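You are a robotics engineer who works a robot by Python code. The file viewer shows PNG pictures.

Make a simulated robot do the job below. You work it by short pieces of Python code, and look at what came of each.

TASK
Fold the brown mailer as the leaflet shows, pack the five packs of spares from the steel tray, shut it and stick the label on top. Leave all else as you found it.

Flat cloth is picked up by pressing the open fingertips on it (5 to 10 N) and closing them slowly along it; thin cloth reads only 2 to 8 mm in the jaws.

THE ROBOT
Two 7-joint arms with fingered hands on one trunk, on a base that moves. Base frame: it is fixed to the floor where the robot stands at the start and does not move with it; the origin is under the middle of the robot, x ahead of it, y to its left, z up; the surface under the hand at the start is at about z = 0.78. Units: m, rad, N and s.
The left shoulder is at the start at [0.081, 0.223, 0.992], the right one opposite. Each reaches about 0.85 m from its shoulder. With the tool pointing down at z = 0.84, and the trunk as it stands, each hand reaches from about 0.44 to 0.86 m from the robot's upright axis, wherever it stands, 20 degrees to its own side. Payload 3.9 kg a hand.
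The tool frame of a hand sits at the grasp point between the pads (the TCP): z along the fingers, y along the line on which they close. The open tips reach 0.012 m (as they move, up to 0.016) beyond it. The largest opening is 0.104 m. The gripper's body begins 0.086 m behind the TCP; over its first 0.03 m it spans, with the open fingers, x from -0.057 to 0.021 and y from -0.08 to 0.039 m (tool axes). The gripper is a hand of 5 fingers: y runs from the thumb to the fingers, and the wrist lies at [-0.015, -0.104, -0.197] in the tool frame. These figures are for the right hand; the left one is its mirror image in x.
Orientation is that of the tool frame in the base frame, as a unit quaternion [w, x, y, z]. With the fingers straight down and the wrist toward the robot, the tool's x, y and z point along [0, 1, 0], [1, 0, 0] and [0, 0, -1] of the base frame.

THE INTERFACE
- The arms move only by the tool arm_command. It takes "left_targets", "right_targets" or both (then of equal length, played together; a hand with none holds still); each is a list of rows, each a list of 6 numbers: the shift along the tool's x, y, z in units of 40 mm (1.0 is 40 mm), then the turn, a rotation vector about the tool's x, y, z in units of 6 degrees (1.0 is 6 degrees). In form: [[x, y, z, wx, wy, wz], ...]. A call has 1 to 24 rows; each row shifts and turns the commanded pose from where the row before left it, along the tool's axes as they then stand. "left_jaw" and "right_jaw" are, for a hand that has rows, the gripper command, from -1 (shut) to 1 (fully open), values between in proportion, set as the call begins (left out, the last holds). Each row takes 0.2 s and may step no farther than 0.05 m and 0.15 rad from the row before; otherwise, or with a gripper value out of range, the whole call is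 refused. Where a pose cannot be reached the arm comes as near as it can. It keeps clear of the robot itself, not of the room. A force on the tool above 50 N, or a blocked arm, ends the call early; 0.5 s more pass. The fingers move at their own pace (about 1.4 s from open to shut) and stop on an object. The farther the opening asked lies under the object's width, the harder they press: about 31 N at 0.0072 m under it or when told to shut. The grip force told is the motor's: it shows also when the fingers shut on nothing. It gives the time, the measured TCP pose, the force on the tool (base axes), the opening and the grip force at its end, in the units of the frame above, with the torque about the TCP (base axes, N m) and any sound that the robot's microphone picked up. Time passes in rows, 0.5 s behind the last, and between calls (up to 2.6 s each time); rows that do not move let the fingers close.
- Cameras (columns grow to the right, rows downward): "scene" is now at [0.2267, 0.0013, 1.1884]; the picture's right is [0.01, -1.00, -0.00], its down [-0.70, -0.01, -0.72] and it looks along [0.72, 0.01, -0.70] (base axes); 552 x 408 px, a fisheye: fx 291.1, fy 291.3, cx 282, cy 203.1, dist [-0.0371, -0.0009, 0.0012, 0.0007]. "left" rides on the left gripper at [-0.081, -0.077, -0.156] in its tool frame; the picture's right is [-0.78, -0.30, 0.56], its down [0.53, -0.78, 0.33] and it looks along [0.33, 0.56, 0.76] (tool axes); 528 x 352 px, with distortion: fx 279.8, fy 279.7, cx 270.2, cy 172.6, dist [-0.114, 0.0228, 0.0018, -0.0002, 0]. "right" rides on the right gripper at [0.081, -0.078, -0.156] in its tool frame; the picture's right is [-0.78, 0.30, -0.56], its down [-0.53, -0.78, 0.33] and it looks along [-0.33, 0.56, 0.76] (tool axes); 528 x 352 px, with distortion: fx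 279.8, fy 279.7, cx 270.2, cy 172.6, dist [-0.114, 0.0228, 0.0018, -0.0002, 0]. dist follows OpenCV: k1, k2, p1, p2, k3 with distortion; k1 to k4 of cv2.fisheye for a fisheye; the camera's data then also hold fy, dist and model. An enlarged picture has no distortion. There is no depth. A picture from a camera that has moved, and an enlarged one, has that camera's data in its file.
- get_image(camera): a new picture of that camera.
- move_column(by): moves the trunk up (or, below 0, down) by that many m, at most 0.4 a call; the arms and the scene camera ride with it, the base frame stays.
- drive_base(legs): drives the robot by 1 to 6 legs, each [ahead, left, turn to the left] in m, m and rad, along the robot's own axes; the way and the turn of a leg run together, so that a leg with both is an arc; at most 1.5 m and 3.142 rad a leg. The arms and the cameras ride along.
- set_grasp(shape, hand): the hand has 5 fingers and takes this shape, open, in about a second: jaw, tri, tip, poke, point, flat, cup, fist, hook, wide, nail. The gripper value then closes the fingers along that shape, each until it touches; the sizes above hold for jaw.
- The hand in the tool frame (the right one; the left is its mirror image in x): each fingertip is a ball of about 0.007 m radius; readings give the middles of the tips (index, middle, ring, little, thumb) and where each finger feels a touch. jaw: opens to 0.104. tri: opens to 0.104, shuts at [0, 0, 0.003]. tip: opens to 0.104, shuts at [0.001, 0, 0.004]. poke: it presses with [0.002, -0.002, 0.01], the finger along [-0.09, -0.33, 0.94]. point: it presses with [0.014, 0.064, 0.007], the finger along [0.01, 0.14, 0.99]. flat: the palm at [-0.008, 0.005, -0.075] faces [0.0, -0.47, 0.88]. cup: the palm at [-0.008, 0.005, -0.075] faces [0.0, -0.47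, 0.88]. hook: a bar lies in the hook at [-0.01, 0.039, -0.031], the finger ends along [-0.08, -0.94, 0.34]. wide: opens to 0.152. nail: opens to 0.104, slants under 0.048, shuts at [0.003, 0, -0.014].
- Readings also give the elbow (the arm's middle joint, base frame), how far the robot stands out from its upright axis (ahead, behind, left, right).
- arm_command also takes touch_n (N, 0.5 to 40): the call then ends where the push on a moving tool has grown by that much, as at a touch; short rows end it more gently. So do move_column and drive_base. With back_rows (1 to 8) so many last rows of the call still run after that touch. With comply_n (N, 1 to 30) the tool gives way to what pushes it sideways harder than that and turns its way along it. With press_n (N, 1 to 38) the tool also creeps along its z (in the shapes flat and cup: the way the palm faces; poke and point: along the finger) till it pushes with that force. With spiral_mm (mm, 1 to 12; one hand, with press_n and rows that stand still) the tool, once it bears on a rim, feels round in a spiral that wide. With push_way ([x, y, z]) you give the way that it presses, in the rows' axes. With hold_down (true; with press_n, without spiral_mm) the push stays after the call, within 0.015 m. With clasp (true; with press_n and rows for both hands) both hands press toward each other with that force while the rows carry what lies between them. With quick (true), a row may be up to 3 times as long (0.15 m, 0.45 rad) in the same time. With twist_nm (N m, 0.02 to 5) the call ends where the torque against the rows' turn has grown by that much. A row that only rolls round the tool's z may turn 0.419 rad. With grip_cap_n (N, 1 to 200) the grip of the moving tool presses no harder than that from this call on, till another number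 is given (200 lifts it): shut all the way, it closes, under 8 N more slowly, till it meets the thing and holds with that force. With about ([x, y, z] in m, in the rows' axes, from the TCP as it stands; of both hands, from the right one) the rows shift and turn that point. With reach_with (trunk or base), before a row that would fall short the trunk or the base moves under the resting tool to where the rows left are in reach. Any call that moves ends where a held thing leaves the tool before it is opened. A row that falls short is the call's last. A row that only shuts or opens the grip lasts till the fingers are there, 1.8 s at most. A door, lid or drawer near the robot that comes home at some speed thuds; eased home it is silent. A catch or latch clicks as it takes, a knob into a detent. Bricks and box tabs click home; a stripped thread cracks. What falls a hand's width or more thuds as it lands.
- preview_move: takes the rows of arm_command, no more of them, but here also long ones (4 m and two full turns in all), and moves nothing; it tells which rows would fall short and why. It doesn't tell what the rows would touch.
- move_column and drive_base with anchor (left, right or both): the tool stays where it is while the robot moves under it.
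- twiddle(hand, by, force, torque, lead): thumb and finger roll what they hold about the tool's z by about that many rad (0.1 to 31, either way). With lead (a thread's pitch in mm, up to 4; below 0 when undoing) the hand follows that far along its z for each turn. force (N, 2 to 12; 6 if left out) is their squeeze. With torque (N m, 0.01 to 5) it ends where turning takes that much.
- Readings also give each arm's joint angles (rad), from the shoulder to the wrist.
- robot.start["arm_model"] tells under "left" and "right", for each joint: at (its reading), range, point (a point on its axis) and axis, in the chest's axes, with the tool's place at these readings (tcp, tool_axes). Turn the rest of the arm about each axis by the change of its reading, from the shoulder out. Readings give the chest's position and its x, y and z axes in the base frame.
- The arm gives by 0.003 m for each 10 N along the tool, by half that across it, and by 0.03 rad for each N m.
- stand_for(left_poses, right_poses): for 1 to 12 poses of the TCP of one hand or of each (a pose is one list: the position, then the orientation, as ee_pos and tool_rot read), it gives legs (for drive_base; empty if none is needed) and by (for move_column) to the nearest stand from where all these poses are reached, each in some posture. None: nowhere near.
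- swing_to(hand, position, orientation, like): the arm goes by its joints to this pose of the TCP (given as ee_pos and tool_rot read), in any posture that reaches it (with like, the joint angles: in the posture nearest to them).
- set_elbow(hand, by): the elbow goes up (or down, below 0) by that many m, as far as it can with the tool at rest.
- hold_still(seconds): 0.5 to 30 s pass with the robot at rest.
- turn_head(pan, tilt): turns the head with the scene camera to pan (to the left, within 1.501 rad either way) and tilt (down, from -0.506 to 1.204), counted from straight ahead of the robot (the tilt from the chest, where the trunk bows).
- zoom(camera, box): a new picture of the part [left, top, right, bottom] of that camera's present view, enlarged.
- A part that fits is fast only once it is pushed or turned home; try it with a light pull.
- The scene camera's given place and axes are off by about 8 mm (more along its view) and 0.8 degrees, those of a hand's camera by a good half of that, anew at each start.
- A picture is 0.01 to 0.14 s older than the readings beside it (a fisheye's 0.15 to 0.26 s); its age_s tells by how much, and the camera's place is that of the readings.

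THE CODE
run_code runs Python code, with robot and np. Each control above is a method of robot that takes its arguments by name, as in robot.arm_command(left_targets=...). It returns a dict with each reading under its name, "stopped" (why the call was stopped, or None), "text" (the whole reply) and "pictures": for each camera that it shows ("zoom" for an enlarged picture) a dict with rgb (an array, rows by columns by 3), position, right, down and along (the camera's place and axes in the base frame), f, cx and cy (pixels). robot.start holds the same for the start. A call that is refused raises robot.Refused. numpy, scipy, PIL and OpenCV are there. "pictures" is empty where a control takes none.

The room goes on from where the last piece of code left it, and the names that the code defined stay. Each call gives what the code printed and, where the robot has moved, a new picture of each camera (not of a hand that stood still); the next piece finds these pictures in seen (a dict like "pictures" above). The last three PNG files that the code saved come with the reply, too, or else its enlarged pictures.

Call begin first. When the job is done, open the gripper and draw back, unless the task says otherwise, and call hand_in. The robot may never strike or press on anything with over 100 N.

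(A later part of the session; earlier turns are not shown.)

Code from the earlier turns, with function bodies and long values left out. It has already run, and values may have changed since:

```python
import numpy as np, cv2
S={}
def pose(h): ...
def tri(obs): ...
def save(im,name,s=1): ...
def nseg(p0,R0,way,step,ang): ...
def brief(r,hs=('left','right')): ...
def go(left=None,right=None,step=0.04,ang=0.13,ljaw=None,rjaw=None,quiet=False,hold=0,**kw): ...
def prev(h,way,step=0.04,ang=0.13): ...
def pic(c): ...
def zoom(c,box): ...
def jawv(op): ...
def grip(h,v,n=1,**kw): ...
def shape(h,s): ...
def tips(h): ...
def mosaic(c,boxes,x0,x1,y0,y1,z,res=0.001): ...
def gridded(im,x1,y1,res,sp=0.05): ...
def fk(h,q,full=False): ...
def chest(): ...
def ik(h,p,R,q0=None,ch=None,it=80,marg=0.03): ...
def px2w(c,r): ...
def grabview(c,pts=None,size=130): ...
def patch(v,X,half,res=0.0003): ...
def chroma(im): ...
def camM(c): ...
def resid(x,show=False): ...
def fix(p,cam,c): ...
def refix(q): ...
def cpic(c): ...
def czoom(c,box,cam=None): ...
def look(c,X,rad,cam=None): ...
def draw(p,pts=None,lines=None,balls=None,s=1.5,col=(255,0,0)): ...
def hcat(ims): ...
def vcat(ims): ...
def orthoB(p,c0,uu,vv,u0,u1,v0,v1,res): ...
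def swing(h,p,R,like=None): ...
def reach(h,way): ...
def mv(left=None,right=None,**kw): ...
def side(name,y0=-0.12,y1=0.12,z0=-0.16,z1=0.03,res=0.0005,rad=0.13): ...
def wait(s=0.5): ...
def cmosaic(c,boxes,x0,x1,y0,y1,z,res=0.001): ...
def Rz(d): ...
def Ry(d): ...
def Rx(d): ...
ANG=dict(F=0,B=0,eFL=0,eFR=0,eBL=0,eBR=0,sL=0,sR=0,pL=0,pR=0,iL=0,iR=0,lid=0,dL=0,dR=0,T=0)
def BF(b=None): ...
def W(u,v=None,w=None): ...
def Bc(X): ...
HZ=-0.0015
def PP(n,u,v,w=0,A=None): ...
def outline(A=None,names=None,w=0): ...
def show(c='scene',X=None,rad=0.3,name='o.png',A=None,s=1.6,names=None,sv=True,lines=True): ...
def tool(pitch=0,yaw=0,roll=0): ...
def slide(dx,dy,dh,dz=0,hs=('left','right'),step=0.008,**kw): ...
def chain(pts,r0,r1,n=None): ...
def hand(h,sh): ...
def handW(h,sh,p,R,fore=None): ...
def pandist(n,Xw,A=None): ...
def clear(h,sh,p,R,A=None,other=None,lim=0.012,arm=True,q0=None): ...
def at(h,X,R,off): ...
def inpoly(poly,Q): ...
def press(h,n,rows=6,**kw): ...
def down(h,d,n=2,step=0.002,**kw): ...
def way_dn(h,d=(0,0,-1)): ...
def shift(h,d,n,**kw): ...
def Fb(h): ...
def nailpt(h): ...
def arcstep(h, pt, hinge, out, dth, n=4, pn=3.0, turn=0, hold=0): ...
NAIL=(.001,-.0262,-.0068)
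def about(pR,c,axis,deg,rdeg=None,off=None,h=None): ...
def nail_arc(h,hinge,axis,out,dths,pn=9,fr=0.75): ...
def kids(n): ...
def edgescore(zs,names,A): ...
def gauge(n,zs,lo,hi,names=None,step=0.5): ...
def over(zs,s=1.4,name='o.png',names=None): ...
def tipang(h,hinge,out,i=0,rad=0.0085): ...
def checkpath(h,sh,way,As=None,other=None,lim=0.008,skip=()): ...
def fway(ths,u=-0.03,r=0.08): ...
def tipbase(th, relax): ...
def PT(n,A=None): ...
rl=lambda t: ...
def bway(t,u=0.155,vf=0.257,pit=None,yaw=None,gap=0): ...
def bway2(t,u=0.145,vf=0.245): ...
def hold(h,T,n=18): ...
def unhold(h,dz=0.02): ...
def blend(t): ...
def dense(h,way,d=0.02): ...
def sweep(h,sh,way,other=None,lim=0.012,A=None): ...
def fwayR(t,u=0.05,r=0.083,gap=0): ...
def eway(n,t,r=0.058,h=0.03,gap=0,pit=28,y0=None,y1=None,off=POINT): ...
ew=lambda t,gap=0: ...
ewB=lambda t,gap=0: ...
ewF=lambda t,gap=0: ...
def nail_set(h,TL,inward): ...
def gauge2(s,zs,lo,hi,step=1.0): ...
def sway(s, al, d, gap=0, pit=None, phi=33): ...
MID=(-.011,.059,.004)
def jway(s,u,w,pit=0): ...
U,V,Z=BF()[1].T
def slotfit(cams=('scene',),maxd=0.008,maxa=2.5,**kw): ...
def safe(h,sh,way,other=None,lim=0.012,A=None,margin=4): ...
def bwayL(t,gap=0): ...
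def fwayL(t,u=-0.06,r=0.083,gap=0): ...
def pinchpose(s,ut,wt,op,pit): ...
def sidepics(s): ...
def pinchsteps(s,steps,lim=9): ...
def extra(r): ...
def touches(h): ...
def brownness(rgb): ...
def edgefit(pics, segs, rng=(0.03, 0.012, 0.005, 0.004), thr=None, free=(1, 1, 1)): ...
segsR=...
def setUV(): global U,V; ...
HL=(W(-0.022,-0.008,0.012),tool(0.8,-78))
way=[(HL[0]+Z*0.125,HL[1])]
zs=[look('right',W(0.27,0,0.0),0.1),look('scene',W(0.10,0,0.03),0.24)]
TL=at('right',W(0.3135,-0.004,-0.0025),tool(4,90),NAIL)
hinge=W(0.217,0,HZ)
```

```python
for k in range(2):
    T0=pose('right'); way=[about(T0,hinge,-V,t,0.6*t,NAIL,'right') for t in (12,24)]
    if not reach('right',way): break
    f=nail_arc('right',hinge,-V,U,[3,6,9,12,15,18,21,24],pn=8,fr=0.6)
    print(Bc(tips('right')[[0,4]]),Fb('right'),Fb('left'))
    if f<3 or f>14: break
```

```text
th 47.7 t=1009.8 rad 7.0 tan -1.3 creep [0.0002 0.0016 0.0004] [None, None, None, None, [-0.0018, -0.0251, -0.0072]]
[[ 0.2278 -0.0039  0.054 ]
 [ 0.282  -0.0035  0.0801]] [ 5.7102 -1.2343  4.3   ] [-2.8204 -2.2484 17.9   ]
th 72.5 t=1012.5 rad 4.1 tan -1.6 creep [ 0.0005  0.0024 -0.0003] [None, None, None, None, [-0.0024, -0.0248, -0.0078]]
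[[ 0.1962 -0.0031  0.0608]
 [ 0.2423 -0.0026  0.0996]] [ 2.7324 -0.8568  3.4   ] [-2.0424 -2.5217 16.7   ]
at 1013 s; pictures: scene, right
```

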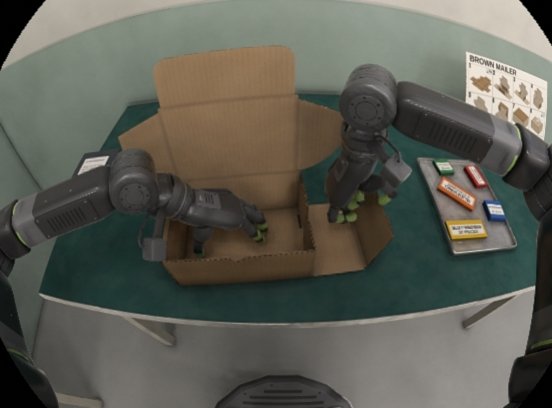

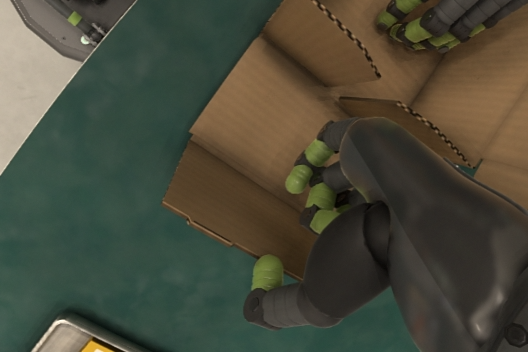

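```python
p,R=pose('right'); rd=U*np.cos(np.radians(65))+Z*np.sin(np.radians(65))
go(right=(p+rd*0.02,None),step=0.005,quiet=True); print(Fb('right'))
mv(right=(W(0.33,-0.01,0.15),tool(10,90)))
shape('right','flat'); wait(1.0)
zs=[look('scene',W(0.22,0,0.03),0.14),look('right',W(0.26,0,0.03),0.12)]
print(gauge2('R',zs,15,55)); print(ANG)
over(zs,names=['sR','pR','iR','eFR','eBR','F','B'])
```

```text
[-0.1459 -0.4886 -0.7   ]
t=1019.2 | R p[ 0.6007 -0.2555  0.9337] F[ 0.3 -0.3  0.4] op0.0457
t=1020.5 | R p[ 0.6005 -0.2556  0.9336] F[-0.3  0.9  0. ] op0.0961
gauge2 R 36.0 42.9 next 22.7
36.0
{'F': 88.0, 'B': 85.5, 'eFL': 93, 'eFR': 91.0, 'eBL': 90, 'eBR': 87.0, 'sL': 90, 'sR': 0, 'pL': 90, 'pR': np.float64(18.0), 'iL': 90, 'iR': np.float64(18.0), 'lid': 0, 'dL': 0, 'dR': 0, 'T': 0}
at 1024 s; pictures: scene, right, o.png
```

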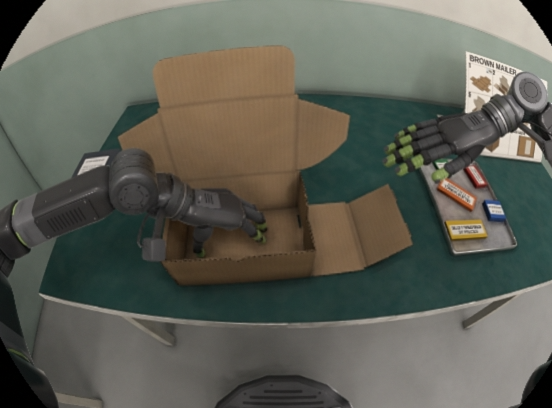

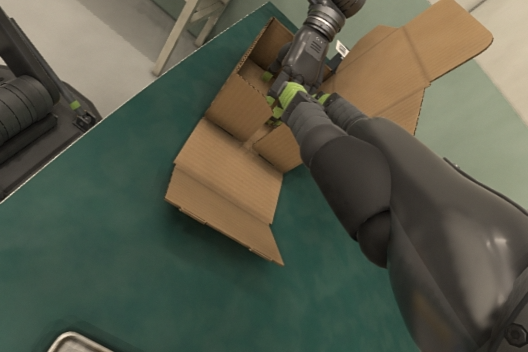

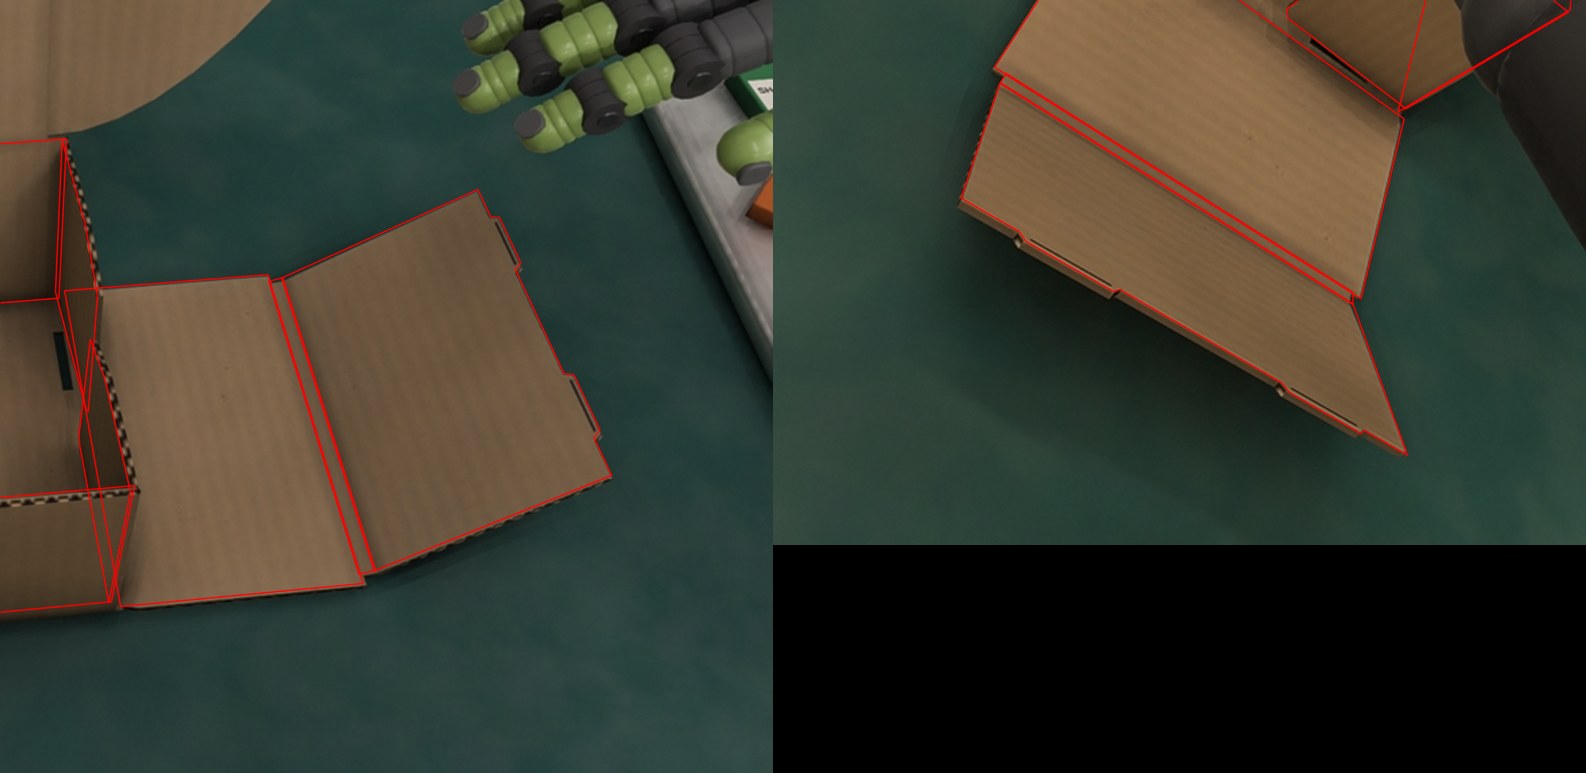

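```python
seq=[(0,0.165,0.02),(0,0.160,0.004),(5,0.15,0),(10,0.142,0),(20,0.137,0),(30,0.135,0),(40,0.135,0),(52,0.135,0)]
way=[];As=[]
for al,d,g in seq:
    T,A=sway(1,al,d,gap=0,phi=36); T=(T[0]+U*g,T[1]); way.append(T); As.append({**ANG,**A})
OL=('jaw104',*pose('left'))
checkpath('right','flat',way,As,other=OL,lim=0.012)
for al,ph in [(52,45),(70,42),(89,40),(92,45)]:
    print(al,clear('left','jaw104',*pose('left'),{**ANG,'sR':al,'pR':ph/2,'iR':ph/2},None,lim=0.02)[0])
```

```text
0 {'F': 88.0, 'B': 85.5, 'eFL': 93, 'eFR': 91.0, 'eBL': 90, 'eBR': 87.0, 'sL': 90, 'sR': 0, 'pL': 90, 'pR': 18.0, 'iL': 90, 'iR': 18.0, 'lid': 0, 'dL': 0, 'dR': 0, 'T': 0} {'iR:f1': 12.0} [ 1.37  1.13 -1.29  1.38  2.3  -1.4  -1.56]
1 {'F': 88.0, 'B': 85.5, 'eFL': 93, 'eFR': 91.0, 'eBL': 90, 'eBR': 87.0, 'sL': 90, 'sR': 0, 'pL': 90, 'pR': 18.0, 'iL': 90, 'iR': 18.0, 'lid': 0, 'dL': 0, 'dR': 0, 'T': 0} {'iR:f1': 2.6, 'iR:f2': 7.4} [ 1.36  1.12 -1.29  1.44  2.29 -1.35 -1.53]
2 {'F': 88.0, 'B': 85.5, 'eFL': 93, 'eFR': 91.0, 'eBL': 90, 'eBR': 87.0, 'sL': 90, 'sR': 5, 'pL': 90, 'pR': 18.0, 'iL': 90, 'iR': 18.0, 'lid': 0, 'dL': 0, 'dR': 0, 'T': 0} {'iR:f1': 0.3, 'iR:f2': 5.8} [ 1.37  1.12 -1.29  1.48  2.29 -1.32 -1.48]
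3 {'F': 88.0, 'B': 85.5, 'eFL': 93, 'eFR': 91.0, 'eBL': 90, 'eBR': 87.0, 'sL': 90, 'sR': 10, 'pL': 90, 'pR': 18.0, 'iL': 90, 'iR': 18.0, 'lid': 0, 'dL': 0, 'dR': 0, 'T': 0} {'iR:f1': 0.3, 'iR:f2': 6.5} [ 1.38  1.12 -1.29  1.5   2.29 -1.31 -1.46]
4 {'F': 88.0, 'B': 85.5, 'eFL': 93, 'eFR': 91.0, 'eBL': 90, 'eBR': 87.0, 'sL': 90, 'sR': 20, 'pL': 90, 'pR': 18.0, 'iL': 90, 'iR': 18.0, 'lid': 0, 'dL': 0, 'dR': 0, 'T': 0} {'iR:f1': 0.4, 'iR:f2': 7.8} [ 1.41  1.12 -1.28  1.54  2.29 -1.31 -1.4 ]
5 {'F': 88.0, 'B': 85.5, 'eFL': 93, 'eFR': 91.0, 'eBL': 90, 'eBR': 87.0, 'sL': 90, 'sR': 30, 'pL': 90, 'pR': 18.0, 'iL': 90, 'iR': 18.0, 'lid': 0, 'dL': 0, 'dR': 0, 'T': 0} {'iR:f1': 0.4, 'iR:f2': 8.8} [ 1.43  1.11 -1.27  1.58  2.29 -1.3  -1.35]
6 {'F': 88.0, 'B': 85.5, 'eFL': 93, 'eFR': 91.0, 'eBL': 90, 'eBR': 87.0, 'sL': 90, 'sR': 40, 'pL': 90, 'pR': 18.0, 'iL': 90, 'iR': 18.0, 'lid': 0, 'dL': 0, 'dR': 0, 'T': 0} {'iR:f1': 0.5, 'iR:f2': 9.6} [ 1.46  1.1  -1.26  1.62  2.29 -1.29 -1.29]
7 {'F': 88.0, 'B': 85.5, 'eFL': 93, 'eFR': 91.0, 'eBL': 90, 'eBR': 87.0, 'sL': 90, 'sR': 52, 'pL': 90, 'pR': 18.0, 'iL': 90, 'iR': 18.0, 'lid': 0, 'dL': 0, 'dR': 0, 'T': 0} {'iR:f1': 0.6, 'iR:f2': 10.0} [ 1.51  1.08 -1.26  1.66  2.27 -1.27 -1.19]
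52 {'base:f2': 4.5, 'base:f1': 0.4, 'base:thumb': -0.9, 'base:f0': 1.2, 'table:f2': 7.5, 'table:f1': 3.4, 'table:thumb': 2.1, 'table:f0': 4.2}
70 {'base:f2': 4.5, 'base:f1': 0.4, 'base:thumb': -0.9, 'base:f0': 1.2, 'table:f2': 7.5, 'table:f1': 3.4, 'table:thumb': 2.1, 'table:f0': 4.2}
89 {'base:f2': 4.5, 'base:f1': 0.4, 'base:thumb': -0.9, 'base:f0': 1.2, 'table:f2': 7.5, 'table:f1': 3.4, 'table:thumb': 2.1, 'table:f0': 4.2}
92 {'base:f2': 4.5, 'base:f1': 0.4, 'base:thumb': -0.9, 'base:f0': 1.2, 'table:f2': 7.5, 'table:f1': 3.4, 'table:thumb': 2.1, 'table:f0': 4.2}
at 1024 s; pictures: none, as the robot has not moved
```

```python
pre=(way[0][0]+U*0.025+Z*0.0,way[0][1])
w0=[(pre[0]+Z*0.08,pre[1]),pre,way[0]]
safe('right','flat',w0,other=OL)
mv(right=w0,step=0.025); print(Bc(tips('right')))
for seg in (way[1:4],way[4:6],way[6:]):
    mv(right=seg,step=0.008,quiet=True); print(Fb('right'),Fb('left'),Bc(tips('right')[1]))
    if np.linalg.norm(Fb('right'))>6: break
```

```text
sweep right {'iR:f1': (12.0, 12)}
t=1029.7 | R p[ 0.609  -0.3198  0.7691] F[ 0.  -0.9 -0.8] op0.0961
[[ 0.3071 -0.0203  0.0311]
 [ 0.2959  0.0011  0.0286]
 [ 0.3058  0.0243  0.0306]
 [ 0.33    0.0449  0.0384]
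 [ 0.3508 -0.0497  0.0442]]
[ 1.3037 -0.0209  0.8   ] [-3.1353 -1.3152 17.8   ] [ 0.2499 -0.0034  0.0413]
[ 0.7155  0.1343 -0.4   ] [-2.6629 -0.5557 18.    ] [0.2293 0.0023 0.077 ]
[-0.1181 -0.1899 -0.4   ] [-3.2974 -0.8984 16.8   ] [ 0.1878 -0.0017  0.1139]
at 1038 s; pictures: scene, right
```

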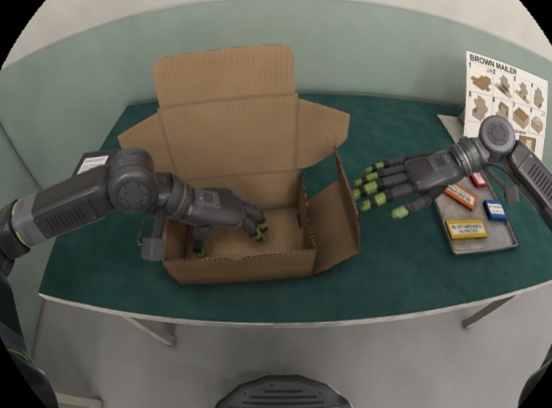

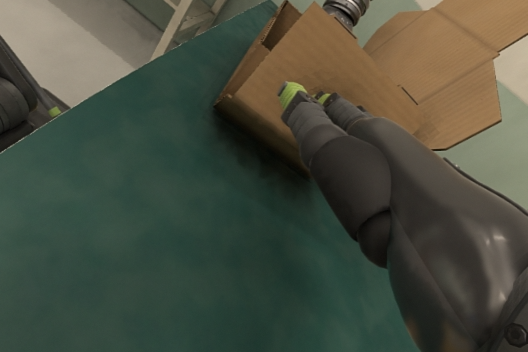

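```python
p,R=pose('right')
mv(right=[(p+U*0.04-Z*0.0,R),(p+U*0.10-Z*0.02,R)],step=0.012,hold=2)
zs=[look('scene',W(0.16,0,0.05),0.15),look('right',W(0.2,0,0.05),0.12)]
best=[]
for al in np.arange(15,50,1.0):
    for ph in np.arange(30,50,2.0):
        best.append((edgescore(zs,['sR','iR'],{'sR':al,'pR':ph/2,'iR':ph/2}),al,ph))
best.sort(reverse=True); print(best[:4]); _,al,ph=best[0]; ANG.update(sR=al,pR=ph/2,iR=ph/2)
over(zs,names=['sR','pR','iR','eFR','eBR','F','B','lid','dR'])
```

```text
t=1043.3 | R p[ 0.6062 -0.3106  0.8303] F[-0.1 -0.3 -0.6] op0.0961
[(np.float64(47.234701527442525), np.float64(22.0), np.float64(40.0)), (np.float64(47.04320739270448), np.float64(23.0), np.float64(40.0)), (np.float64(46.627395270966204), np.float64(22.0), np.float64(42.0)), (np.float64(46.10349233912406), np.float64(21.0), np.float64(42.0))]
at 1046 s; pictures: scene, right, o.png
```

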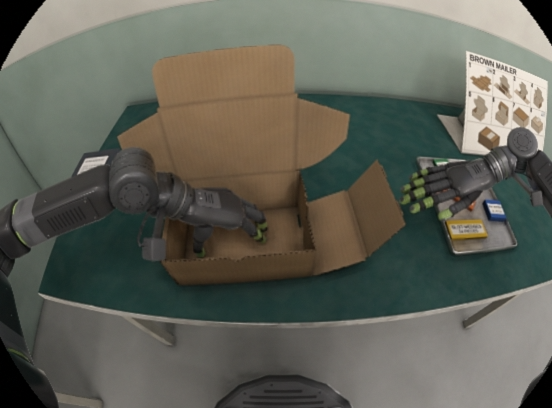

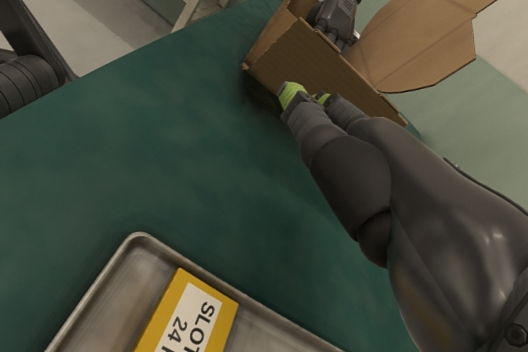

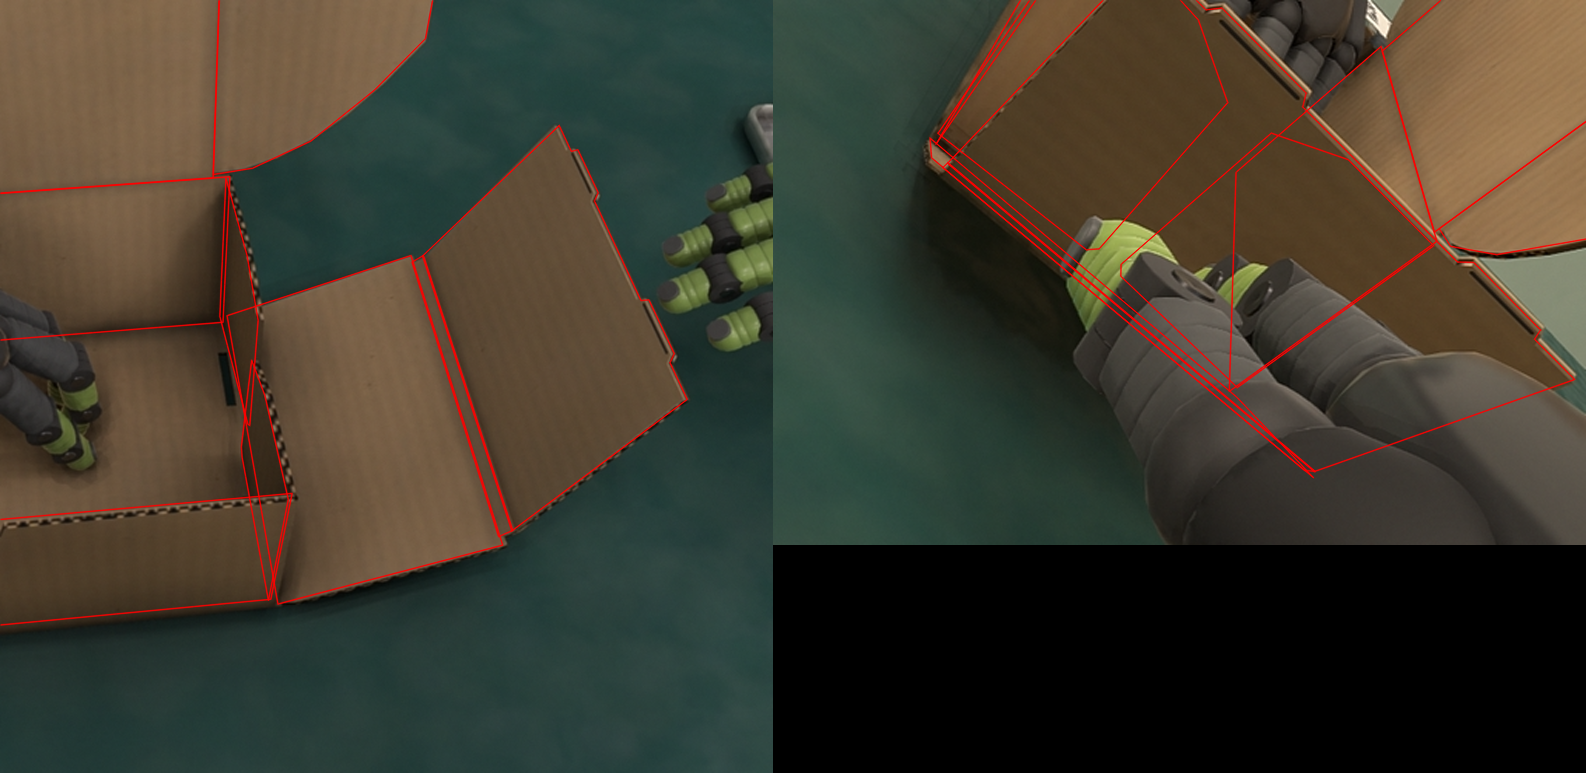

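```python
seq=[(22,0.084,0.03),(22,0.084,0.008),(26,0.081,0),(32,0.078,0),(42,0.076,0),(54,0.075,0),(66,0.075,0),(78,0.075,0),(85,0.075,0),(89,0.075,0)]
way=[];As=[]
for al,d,g in seq:
    T,A=sway(1,al,d,gap=0,phi=40); T=(T[0]+U*g,T[1]); way.append(T); As.append({**ANG,**A})
q=None; ok=True
for T,A in zip(way,As):
    o,q=clear('right','flat',*T,A=A,other=OL,q0=q,lim=0.012); print(A['sR'],o,np.round(q,2))
    ok&=all(v>3 for k,v in o.items() if k.split(':')[0] in('tray','table','other')) and 'IK' not in o
pre=(way[0][0]+U*0.04+Z*0.01,way[0][1])
if ok:
    safe('right','flat',[pre,way[0]],other=OL)
    mv(right=[pre,way[0]],step=0.02,quiet=True); print(Bc(tips('right')))
    for seg in (way[1:4],way[4:7],way[7:9],way[9:]):
        mv(right=seg,step=0.008,quiet=True); print(Fb('right'),Fb('left'),Bc(tips('right')[1]))
        if np.linalg.norm(Fb('right'))>6: break
```

```text
22 {} [ 1.36  1.09 -1.32  1.54  2.28 -1.23 -1.45]
22 {'sR:f1': 3.1, 'sR:f2': 7.0, 'pR:f1': 3.0, 'pR:f2': 7.0, 'iR:f1': 4.9, 'iR:f2': 8.7} [ 1.36  1.07 -1.33  1.58  2.26 -1.19 -1.4 ]
26 {'sR:f1': -0.3, 'sR:f2': 3.7, 'sR:f0': 9.4, 'pR:f1': -0.3, 'pR:f2': 3.6, 'pR:f0': 9.3, 'iR:f1': 2.3, 'iR:f2': 6.1, 'iR:f0': 11.0} [ 1.37  1.06 -1.33  1.61  2.25 -1.17 -1.37]
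32 {'sR:f1': 0.2, 'sR:f2': 4.7, 'sR:f0': 10.8, 'pR:f1': 1.2, 'pR:f2': 5.3, 'pR:f0': 10.9, 'iR:f1': 4.5, 'iR:f2': 8.2} [ 1.38  1.06 -1.33  1.62  2.25 -1.16 -1.35]
42 {'sR:f1': 0.3, 'sR:f2': 6.2, 'pR:f1': 4.7, 'pR:f2': 8.7, 'iR:f1': 9.1} [ 1.39  1.05 -1.33  1.65  2.25 -1.15 -1.31]
54 {'sR:f1': 0.4, 'sR:f2': 7.6, 'pR:f1': 8.4} [ 1.43  1.04 -1.33  1.68  2.23 -1.15 -1.25]
66 {'sR:f1': 0.4, 'sR:f2': 8.7, 'pR:f1': 11.6} [ 1.46  1.03 -1.33  1.71  2.21 -1.14 -1.19]
78 {'sR:f1': 0.5, 'sR:f2': 9.5} [ 1.48  1.01 -1.34  1.73  2.18 -1.13 -1.13]
85 {'eBR:f1': 9.3, 'sR:f1': 0.6, 'sR:f2': 9.9} [ 1.49  0.99 -1.34  1.75  2.17 -1.12 -1.1 ]
89 {'eFR:f1': 7.9, 'eBR:f1': 5.4, 'eBR:f2': 11.1, 'sR:f1': 0.6, 'sR:f2': 10.0} [ 1.5   0.98 -1.35  1.75  2.16 -1.11 -1.08]
sweep right {}
[[ 0.2402 -0.022   0.0213]
 [ 0.2292  0.001   0.0181]
 [ 0.2389  0.0226  0.0208]
 [ 0.2632  0.0432  0.0281]
 [ 0.2841 -0.0514  0.0337]]
[0.7618 0.6321 0.    ] [-3.0797 -0.7178 16.6   ] [0.1893 0.0028 0.0298]
[ 1.0235  0.2061 -1.8   ] [-2.0493 -1.5167 17.2   ] [ 0.1559 -0.0018  0.0607]
[ 1.3315  0.2779 -0.6   ] [-2.1674 -1.7066 17.9   ] [0.1322 0.0002 0.0733]
[ 1.2689  0.6854 -0.4   ] [-2.5564 -1.5699 17.7   ] [0.128  0.0006 0.0754]
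at 1059 s; pictures: scene, right
```

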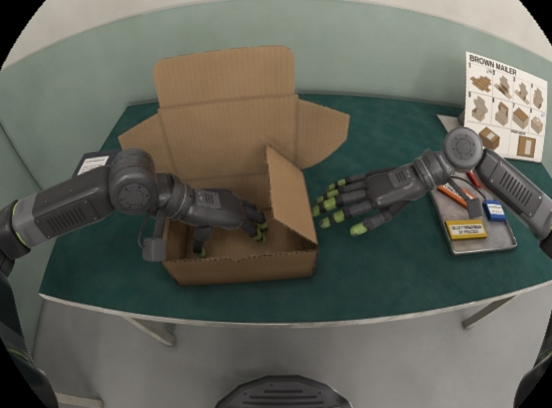

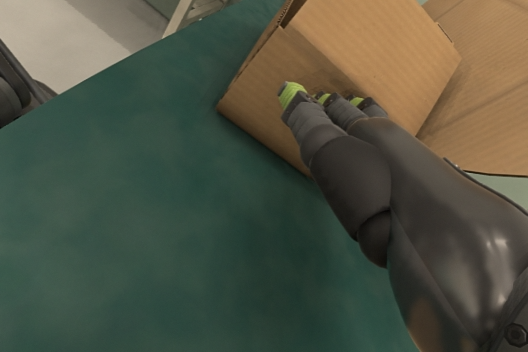

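```python
p,R=pose('right')
mv(right=[(p+U*0.04-Z*0.005,R),(p+U*0.10+Z*0.0,R),(W(0.30,-0.011,0.16),tool(15,90))],step=0.015,quiet=True)
shape('right','jaw'); 
unhold('left',0.012)
HL=(W(-0.049,-0.008,0.012),tool(0.8,-50))
safe('left','jaw104',[(HL[0]+Z*0.010,HL[1])])
mv(left=(HL[0]+Z*0.010,HL[1]),step=0.01,ang=0.07); print(Fb('left'))
hold('left',HL,20); print(Bc(tips('left')))
zs=[look('scene',W(0.10,0,0.08),0.15),look('right',W(0.14,0,0.08),0.13)]
best=[]
for al in np.arange(55,75,1.0):
    for ph in np.arange(32,50,2.0):
        best.append((edgescore(zs,['sR','iR'],{'sR':al,'pR':ph/2,'iR':ph/2}),al,ph))
best.sort(reverse=True); print(best[:4]); _,al,ph=best[0]; ANG.update(sR=al,pR=ph/2,iR=ph/2)
over(zs,names=['sR','pR','iR','eFR','eBR','F','B','lid','dR'])
```

```text
t=1066.5 | R p[ 0.598  -0.224   0.9432] F[ 0.  -0.5  0. ] op0.0974
sweep left {'base:f2': (8.1, 0), 'base:f1': (4.0, 0), 'base:thumb': (4.3, 0), 'base:f0': (5.0, 0), 'table:f2': (11.1, 0), 'table:f1': (7.0, 0), 'table:thumb': (7.3, 0), 'table:f0': (8.0, 0), 'B:f3': (9.9, 4), 'iL:thumb': (8.8, 4), 'eFL:thumb': (10.7, 4)}
t=1070.6 | L p[0.5704 0.122  0.8039] F[ 0.5 -1.1 -0.2] op0.0988
[ 1.1416  0.396  -0.2   ]
t=1076.5 | L p[0.5696 0.1217 0.7921] F[-3.4  3.2 19.5] op0.1032
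[[ 0.      0.0249  0.0087]
 [-0.0111  0.0386  0.0069]
 [-0.0202  0.0526  0.0114]
 [-0.0331  0.0612  0.0297]
 [-0.094  -0.046   0.0058]]
[(np.float64(38.74204314941276), np.float64(60.0), np.float64(44.0)), (np.float64(37.49446474042679), np.float64(60.0), np.float64(42.0)), (np.float64(37.49074782159732), np.float64(61.0), np.float64(40.0)), (np.float64(37.478480092149354), np.float64(62.0), np.float64(40.0))]
at 1079 s; pictures: scene, right, left, o.png
```

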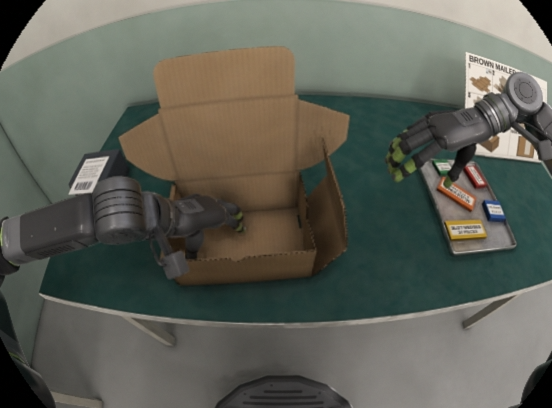

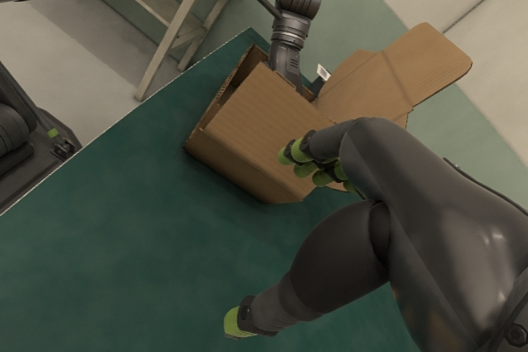

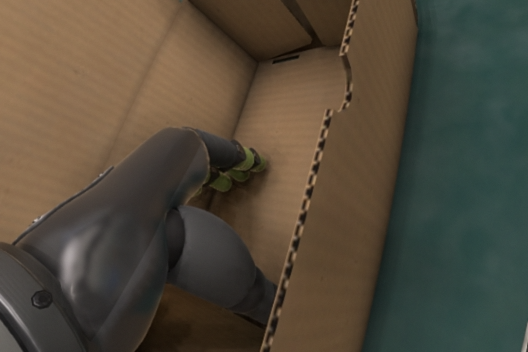

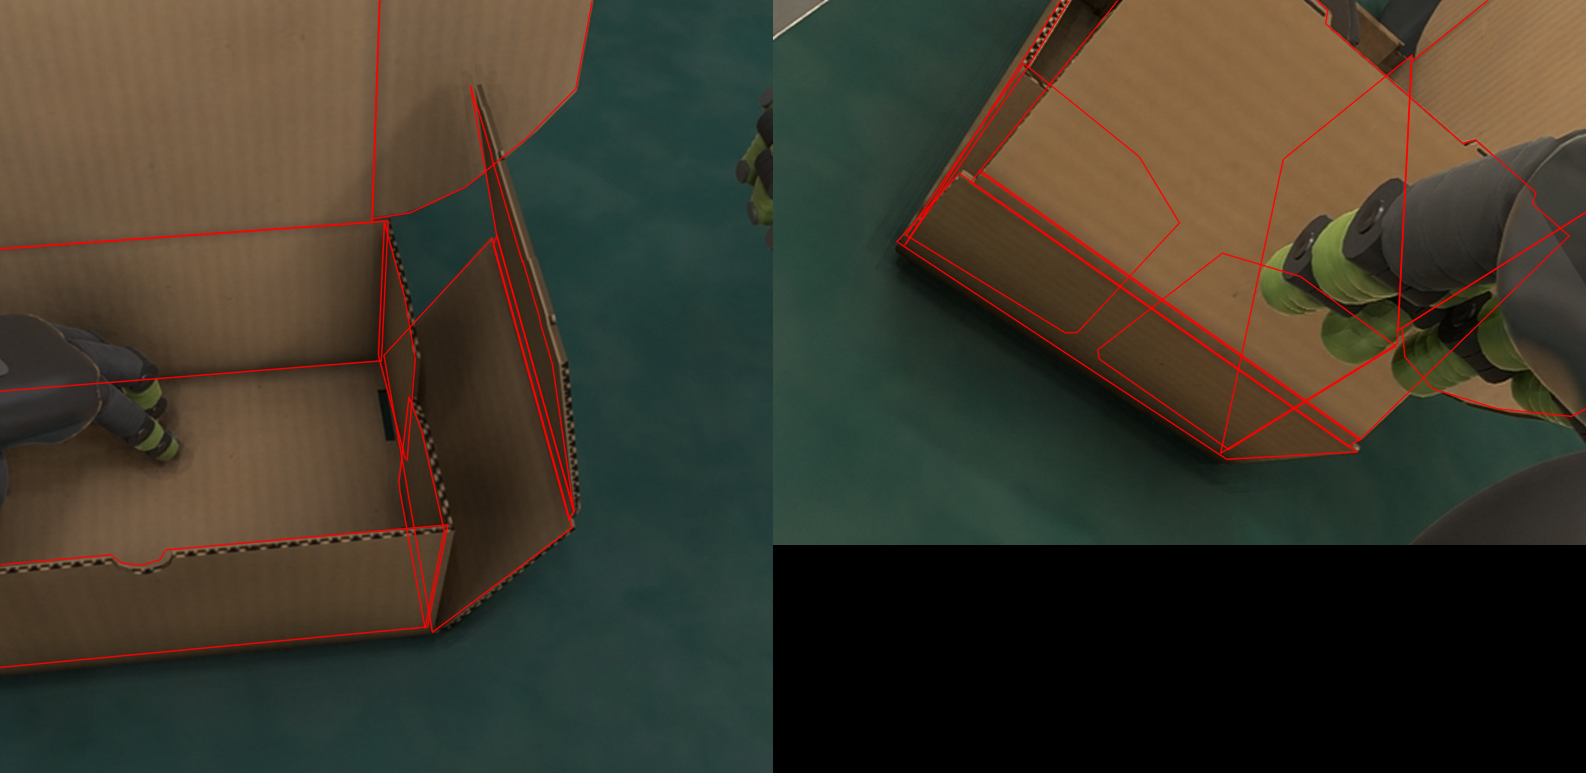

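```python
grip('right',1,3)
OL=('jaw104',*pose('left'))
pts=[(0.18,0.152,20),(0.165,0.155,20),(0.14,0.157,18),(0.11,0.158,14),(0.085,0.15,9),(0.065,0.13,4),(0.052,0.105,0)]
way=[jway(1,*x) for x in pts]
q=None
for T in way:
    o,q=clear('right','jaw104',*T,A=ANG,other=OL,q0=q,lim=0.015); print({k:v for k,v in o.items() if k[:2] not in('iR','sR','pR')},np.round(q,2))
mv(right=way[0],step=0.025,quiet=True); go(right=way[0],quiet=True)
for T in way[1:]:
    mv(right=T,step=0.008,quiet=True); print(Fb('right'),Fb('left'),Bc(tips('right')[[1,4]]).ravel())
    if np.linalg.norm(Fb('right'))>6: break
save(sidepics(1),'a.png')
```

```text
t=1081.6 | R p[ 0.5986 -0.2236  0.9428] F[0.3 0.2 0.8] op0.0955
{} [ 1.62  1.02 -1.25  1.71  2.36 -1.23 -1.06]
{} [ 1.63  1.   -1.25  1.73  2.35 -1.2  -1.02]
{} [ 1.67  0.95 -1.28  1.76  2.3  -1.17 -0.94]
{} [ 1.73  0.87 -1.31  1.78  2.22 -1.15 -0.82]
{} [ 1.79  0.78 -1.36  1.79  2.14 -1.15 -0.71]
{} [ 1.82  0.7  -1.42  1.79  2.06 -1.15 -0.62]
{} [ 1.83  0.64 -1.47  1.79  1.99 -1.14 -0.57]
[ 0.   0.  -0.7] [-0.0463 -0.4979 19.8   ] [ 0.1655 -0.0001  0.1544  0.2766 -0.0112  0.1162]
[ 1.0953 -0.1019 -0.3   ] [ 0.6252  0.2431 19.8   ] [ 0.1405 -0.0001  0.156   0.2529 -0.0109  0.1216]
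[-0.2617  0.4261  0.5   ] [ 0.1714 -0.3172 20.1   ] [ 0.111   0.0008  0.1595  0.2255 -0.0105  0.1332]
[ 0.6437  0.4423 -0.2   ] [-0.5372 -1.4565 20.    ] [ 0.0852 -0.0006  0.1517  0.2023 -0.0102  0.1365]
[0.6067 0.044  1.4   ] [-0.4353 -0.3612 21.1   ] [ 0.0646 -0.001   0.1279  0.1818 -0.0111  0.1227]
[0.3543 0.5696 1.4   ] [-0.3751 -1.8733 19.4   ] [ 0.0514 -0.      0.1052  0.1708 -0.0106  0.1081]
at 1099 s; pictures: scene, right, left, a.png
```

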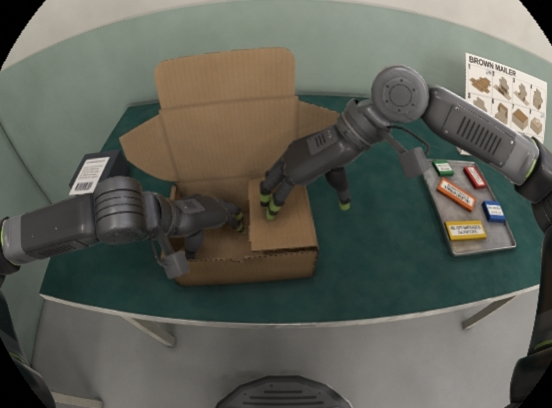

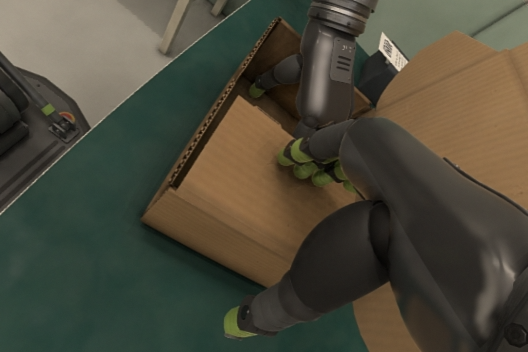

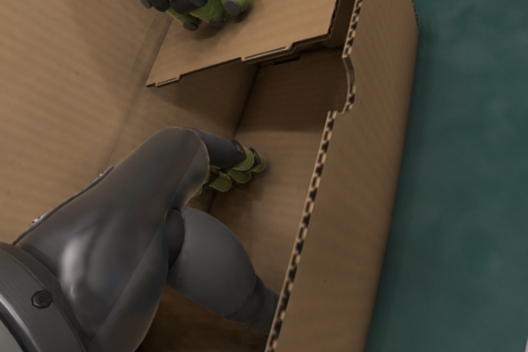

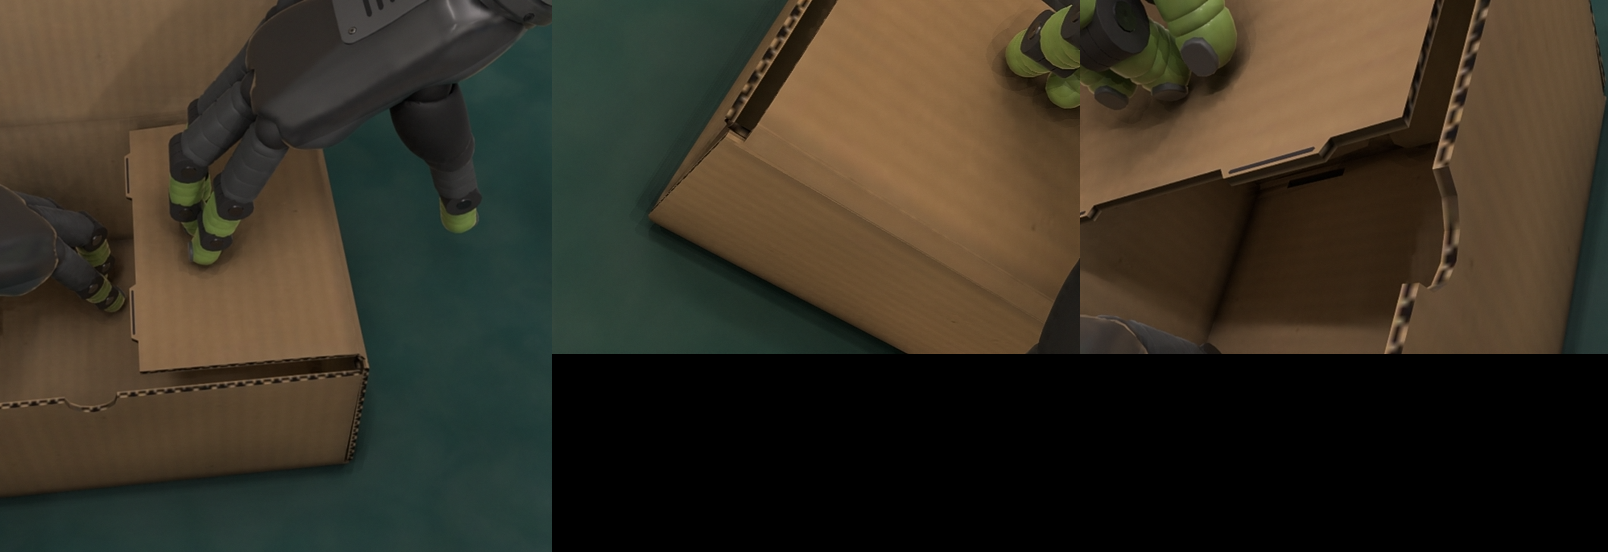

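```python
mid=at('right',W(0.052,0,0.108),tool(18,90),MID)
mv(right=mid,step=0.008,ang=0.08,quiet=True); print(Fb('right'),Bc(tips('right')[[1,4]]).ravel())
pinchsteps(1,[(0.075,0.129,0.074,27),(0.075,0.131,0.066,16),(0.075,0.134,0.058,6)],lim=8)
save(sidepics(1),'a.png')
```

```text
[-0.4724 -0.7595 -0.2   ] [ 0.0522  0.0013  0.1084  0.1655 -0.011   0.0743]
0.075 F [ 0.3798 -0.2362  1.2   ] ff 0.1 op 0.0743 mid [0.0489 0.0005 0.1129] thumb [ 0.1304 -0.01    0.0745] phi 81
0.075 F [ 0.4886 -0.1459  0.5   ] ff 0.0 op 0.0741 mid [ 0.0449 -0.0011  0.0882] thumb [ 0.1319 -0.0125  0.0651] phi 102
0.075 F [ 0.3705 -0.3358  1.4   ] ff 0.0 op 0.0747 mid [0.0455 0.     0.0684] thumb [ 0.136  -0.0107  0.0604] phi 118
at 1111 s; pictures: scene, right, a.png
```

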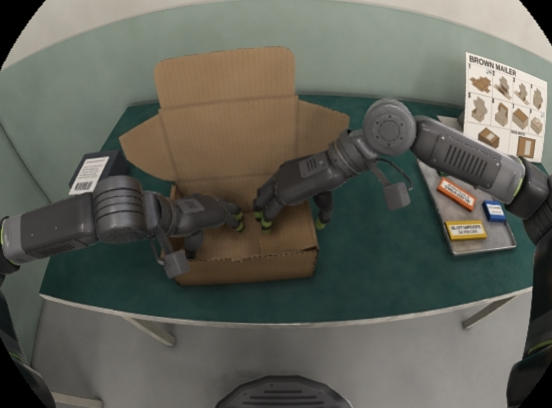

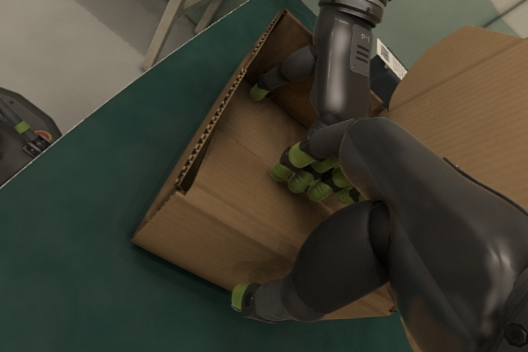

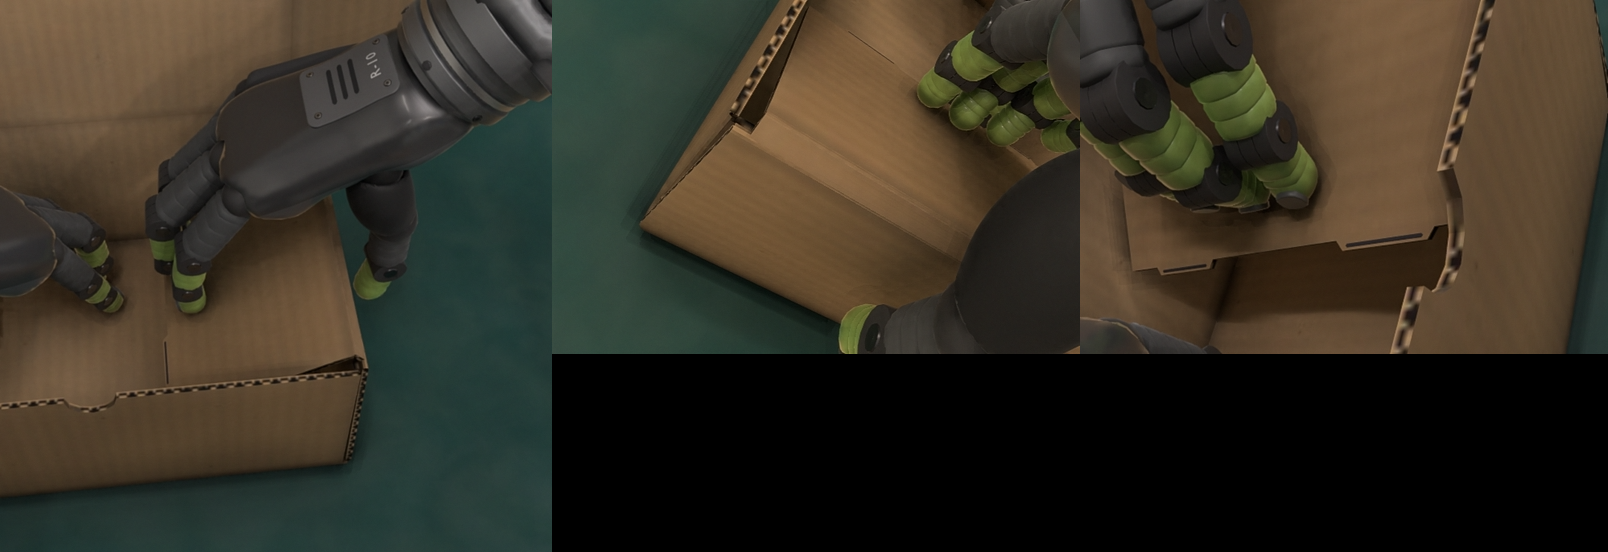

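```python
pinchsteps(1,[(0.065,0.134,0.056,4),(0.055,0.133,0.052,2),(0.045,0.132,0.047,1),(0.035,0.131,0.043,0),(0.025,0.130,0.040,0),(0.016,0.130,0.037,0)],lim=8)
print(Fb('left'))
save(sidepics(1),'a.png')
```

```text
0.065 F [-1.0605 -0.6044  0.7   ] ff 0.2 op 0.065 mid [ 0.0545 -0.001   0.0587] thumb [ 0.1359 -0.0121  0.0547] phi 129
0.055 F [0.8429 0.4237 0.7   ] ff 2.5 op 0.049 mid [0.0679 0.     0.0533] thumb [ 0.1288 -0.0098  0.0507] phi 141
0.045 F [0.572  0.7502 1.7   ] ff 1.8 op 0.0389 mid [ 0.0732 -0.0007  0.049 ] thumb [ 0.1272 -0.0115  0.0496] phi 147
0.035 F [-0.5789  0.2547  1.4   ] ff 1.6 op 0.0307 mid [0.0837 0.0028 0.0413] thumb [ 0.128  -0.0086  0.0427] phi 159
0.025 F [0.3636 0.6692 1.4   ] ff 2.3 op 0.0231 mid [0.0934 0.0003 0.0408] thumb [ 0.126  -0.0101  0.0422] phi 169
0.016 F [2.3457 0.3844 1.6   ] ff 5.2 op 0.0179 mid [ 0.1013 -0.0029  0.0362] thumb [ 0.125  -0.0132  0.0393] phi 177
[-0.5349 -0.352  21.7   ]
at 1126 s; pictures: scene, right, a.png
```

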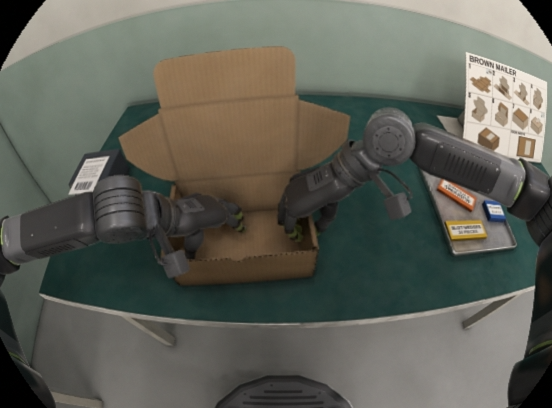

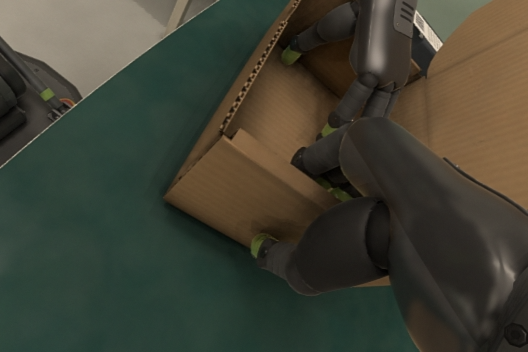

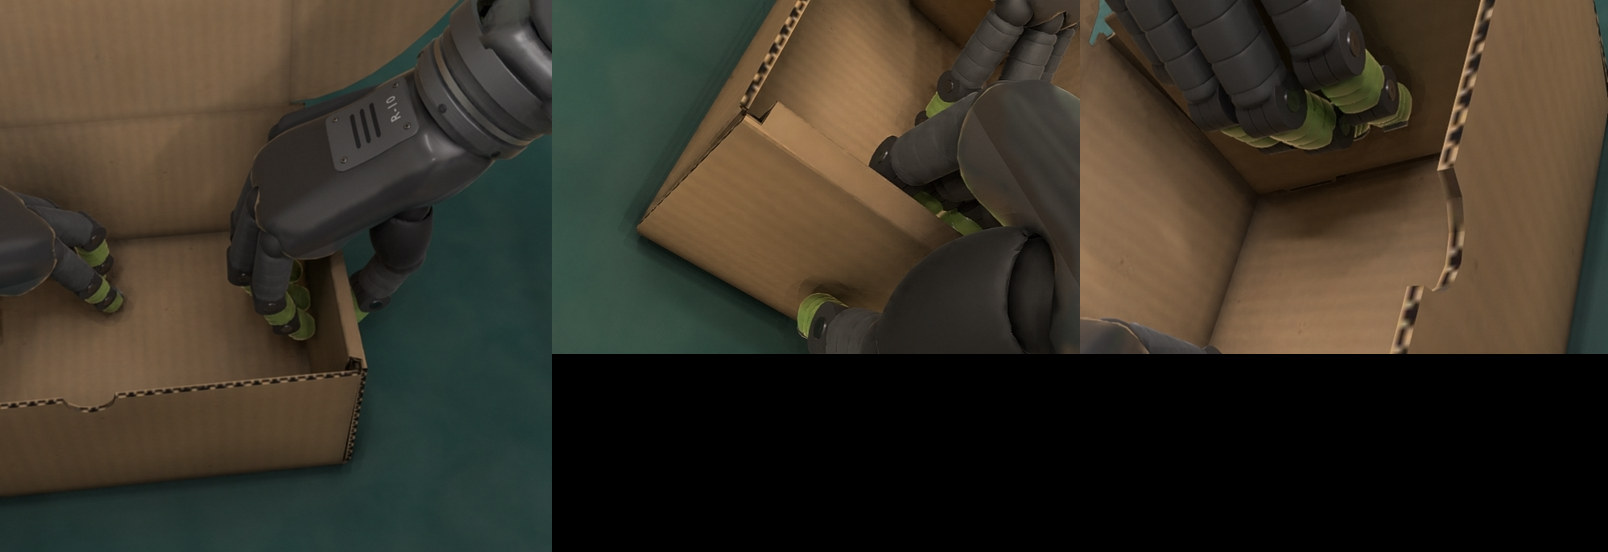

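```python
go(right=(W(0.116,-0.011,0.039),tool(0,90)),rjaw=-1,step=0.003,hold=4,grip_cap_n=20); print(Fb('right'),Bc(tips('right')),S['right_finger_force'])
grip('right',-1,3,grip_cap_n=8)
r=down('right',0.03,n=8,step=0.002); print(Fb('right'),Bc(pose('right')[0]),Bc(tips('right')),S.get('right_touch'))
save(sidepics(1),'a.png')
```

```text
t=1129.1 | R p[ 0.5823 -0.0426  0.8214] F[-0.9 -2.8  0.5] op0.0068
[ 2.7046 -1.1555  0.5   ] [[ 0.1055 -0.0164  0.0358]
 [ 0.1054 -0.0009  0.0355]
 [ 0.1052  0.017   0.0388]
 [ 0.1057  0.032   0.0502]
 [ 0.1245 -0.0116  0.0368]] 20.1
t=1130.5 | R p[ 0.5822 -0.0412  0.8211] F[-0.1 -1.7  0.1] op0.0068
t=1132.4 | R p[ 0.5808 -0.0422  0.8199] F[-0.3 -1.4  0.5] op0.0081 STOP:stopped in row 5 (right hand): the force on the tool changed by as much as was asked; the commanded pose now lies on the row's line, as far along as the tool got
   off right 0.0289 m 0.3 deg
[ 1.3662 -0.4284  0.5   ] [ 0.116  -0.0119  0.0369] [[ 0.1049 -0.0169  0.034 ]
 [ 0.1042 -0.0004  0.033 ]
 [ 0.1047  0.0155  0.0375]
 [ 0.105   0.0312  0.0492]
 [ 0.1255 -0.0125  0.0331]] [[0.005, 0.0061, 0.003], [-0.0123, 0.0058, 0.0034], [-0.0271, 0.0057, -0.0005], [-0.043, 0.0057, -0.0126], [0.0015, -0.0027, 0.0029]]
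at 1136 s; pictures: scene, right, a.png
```

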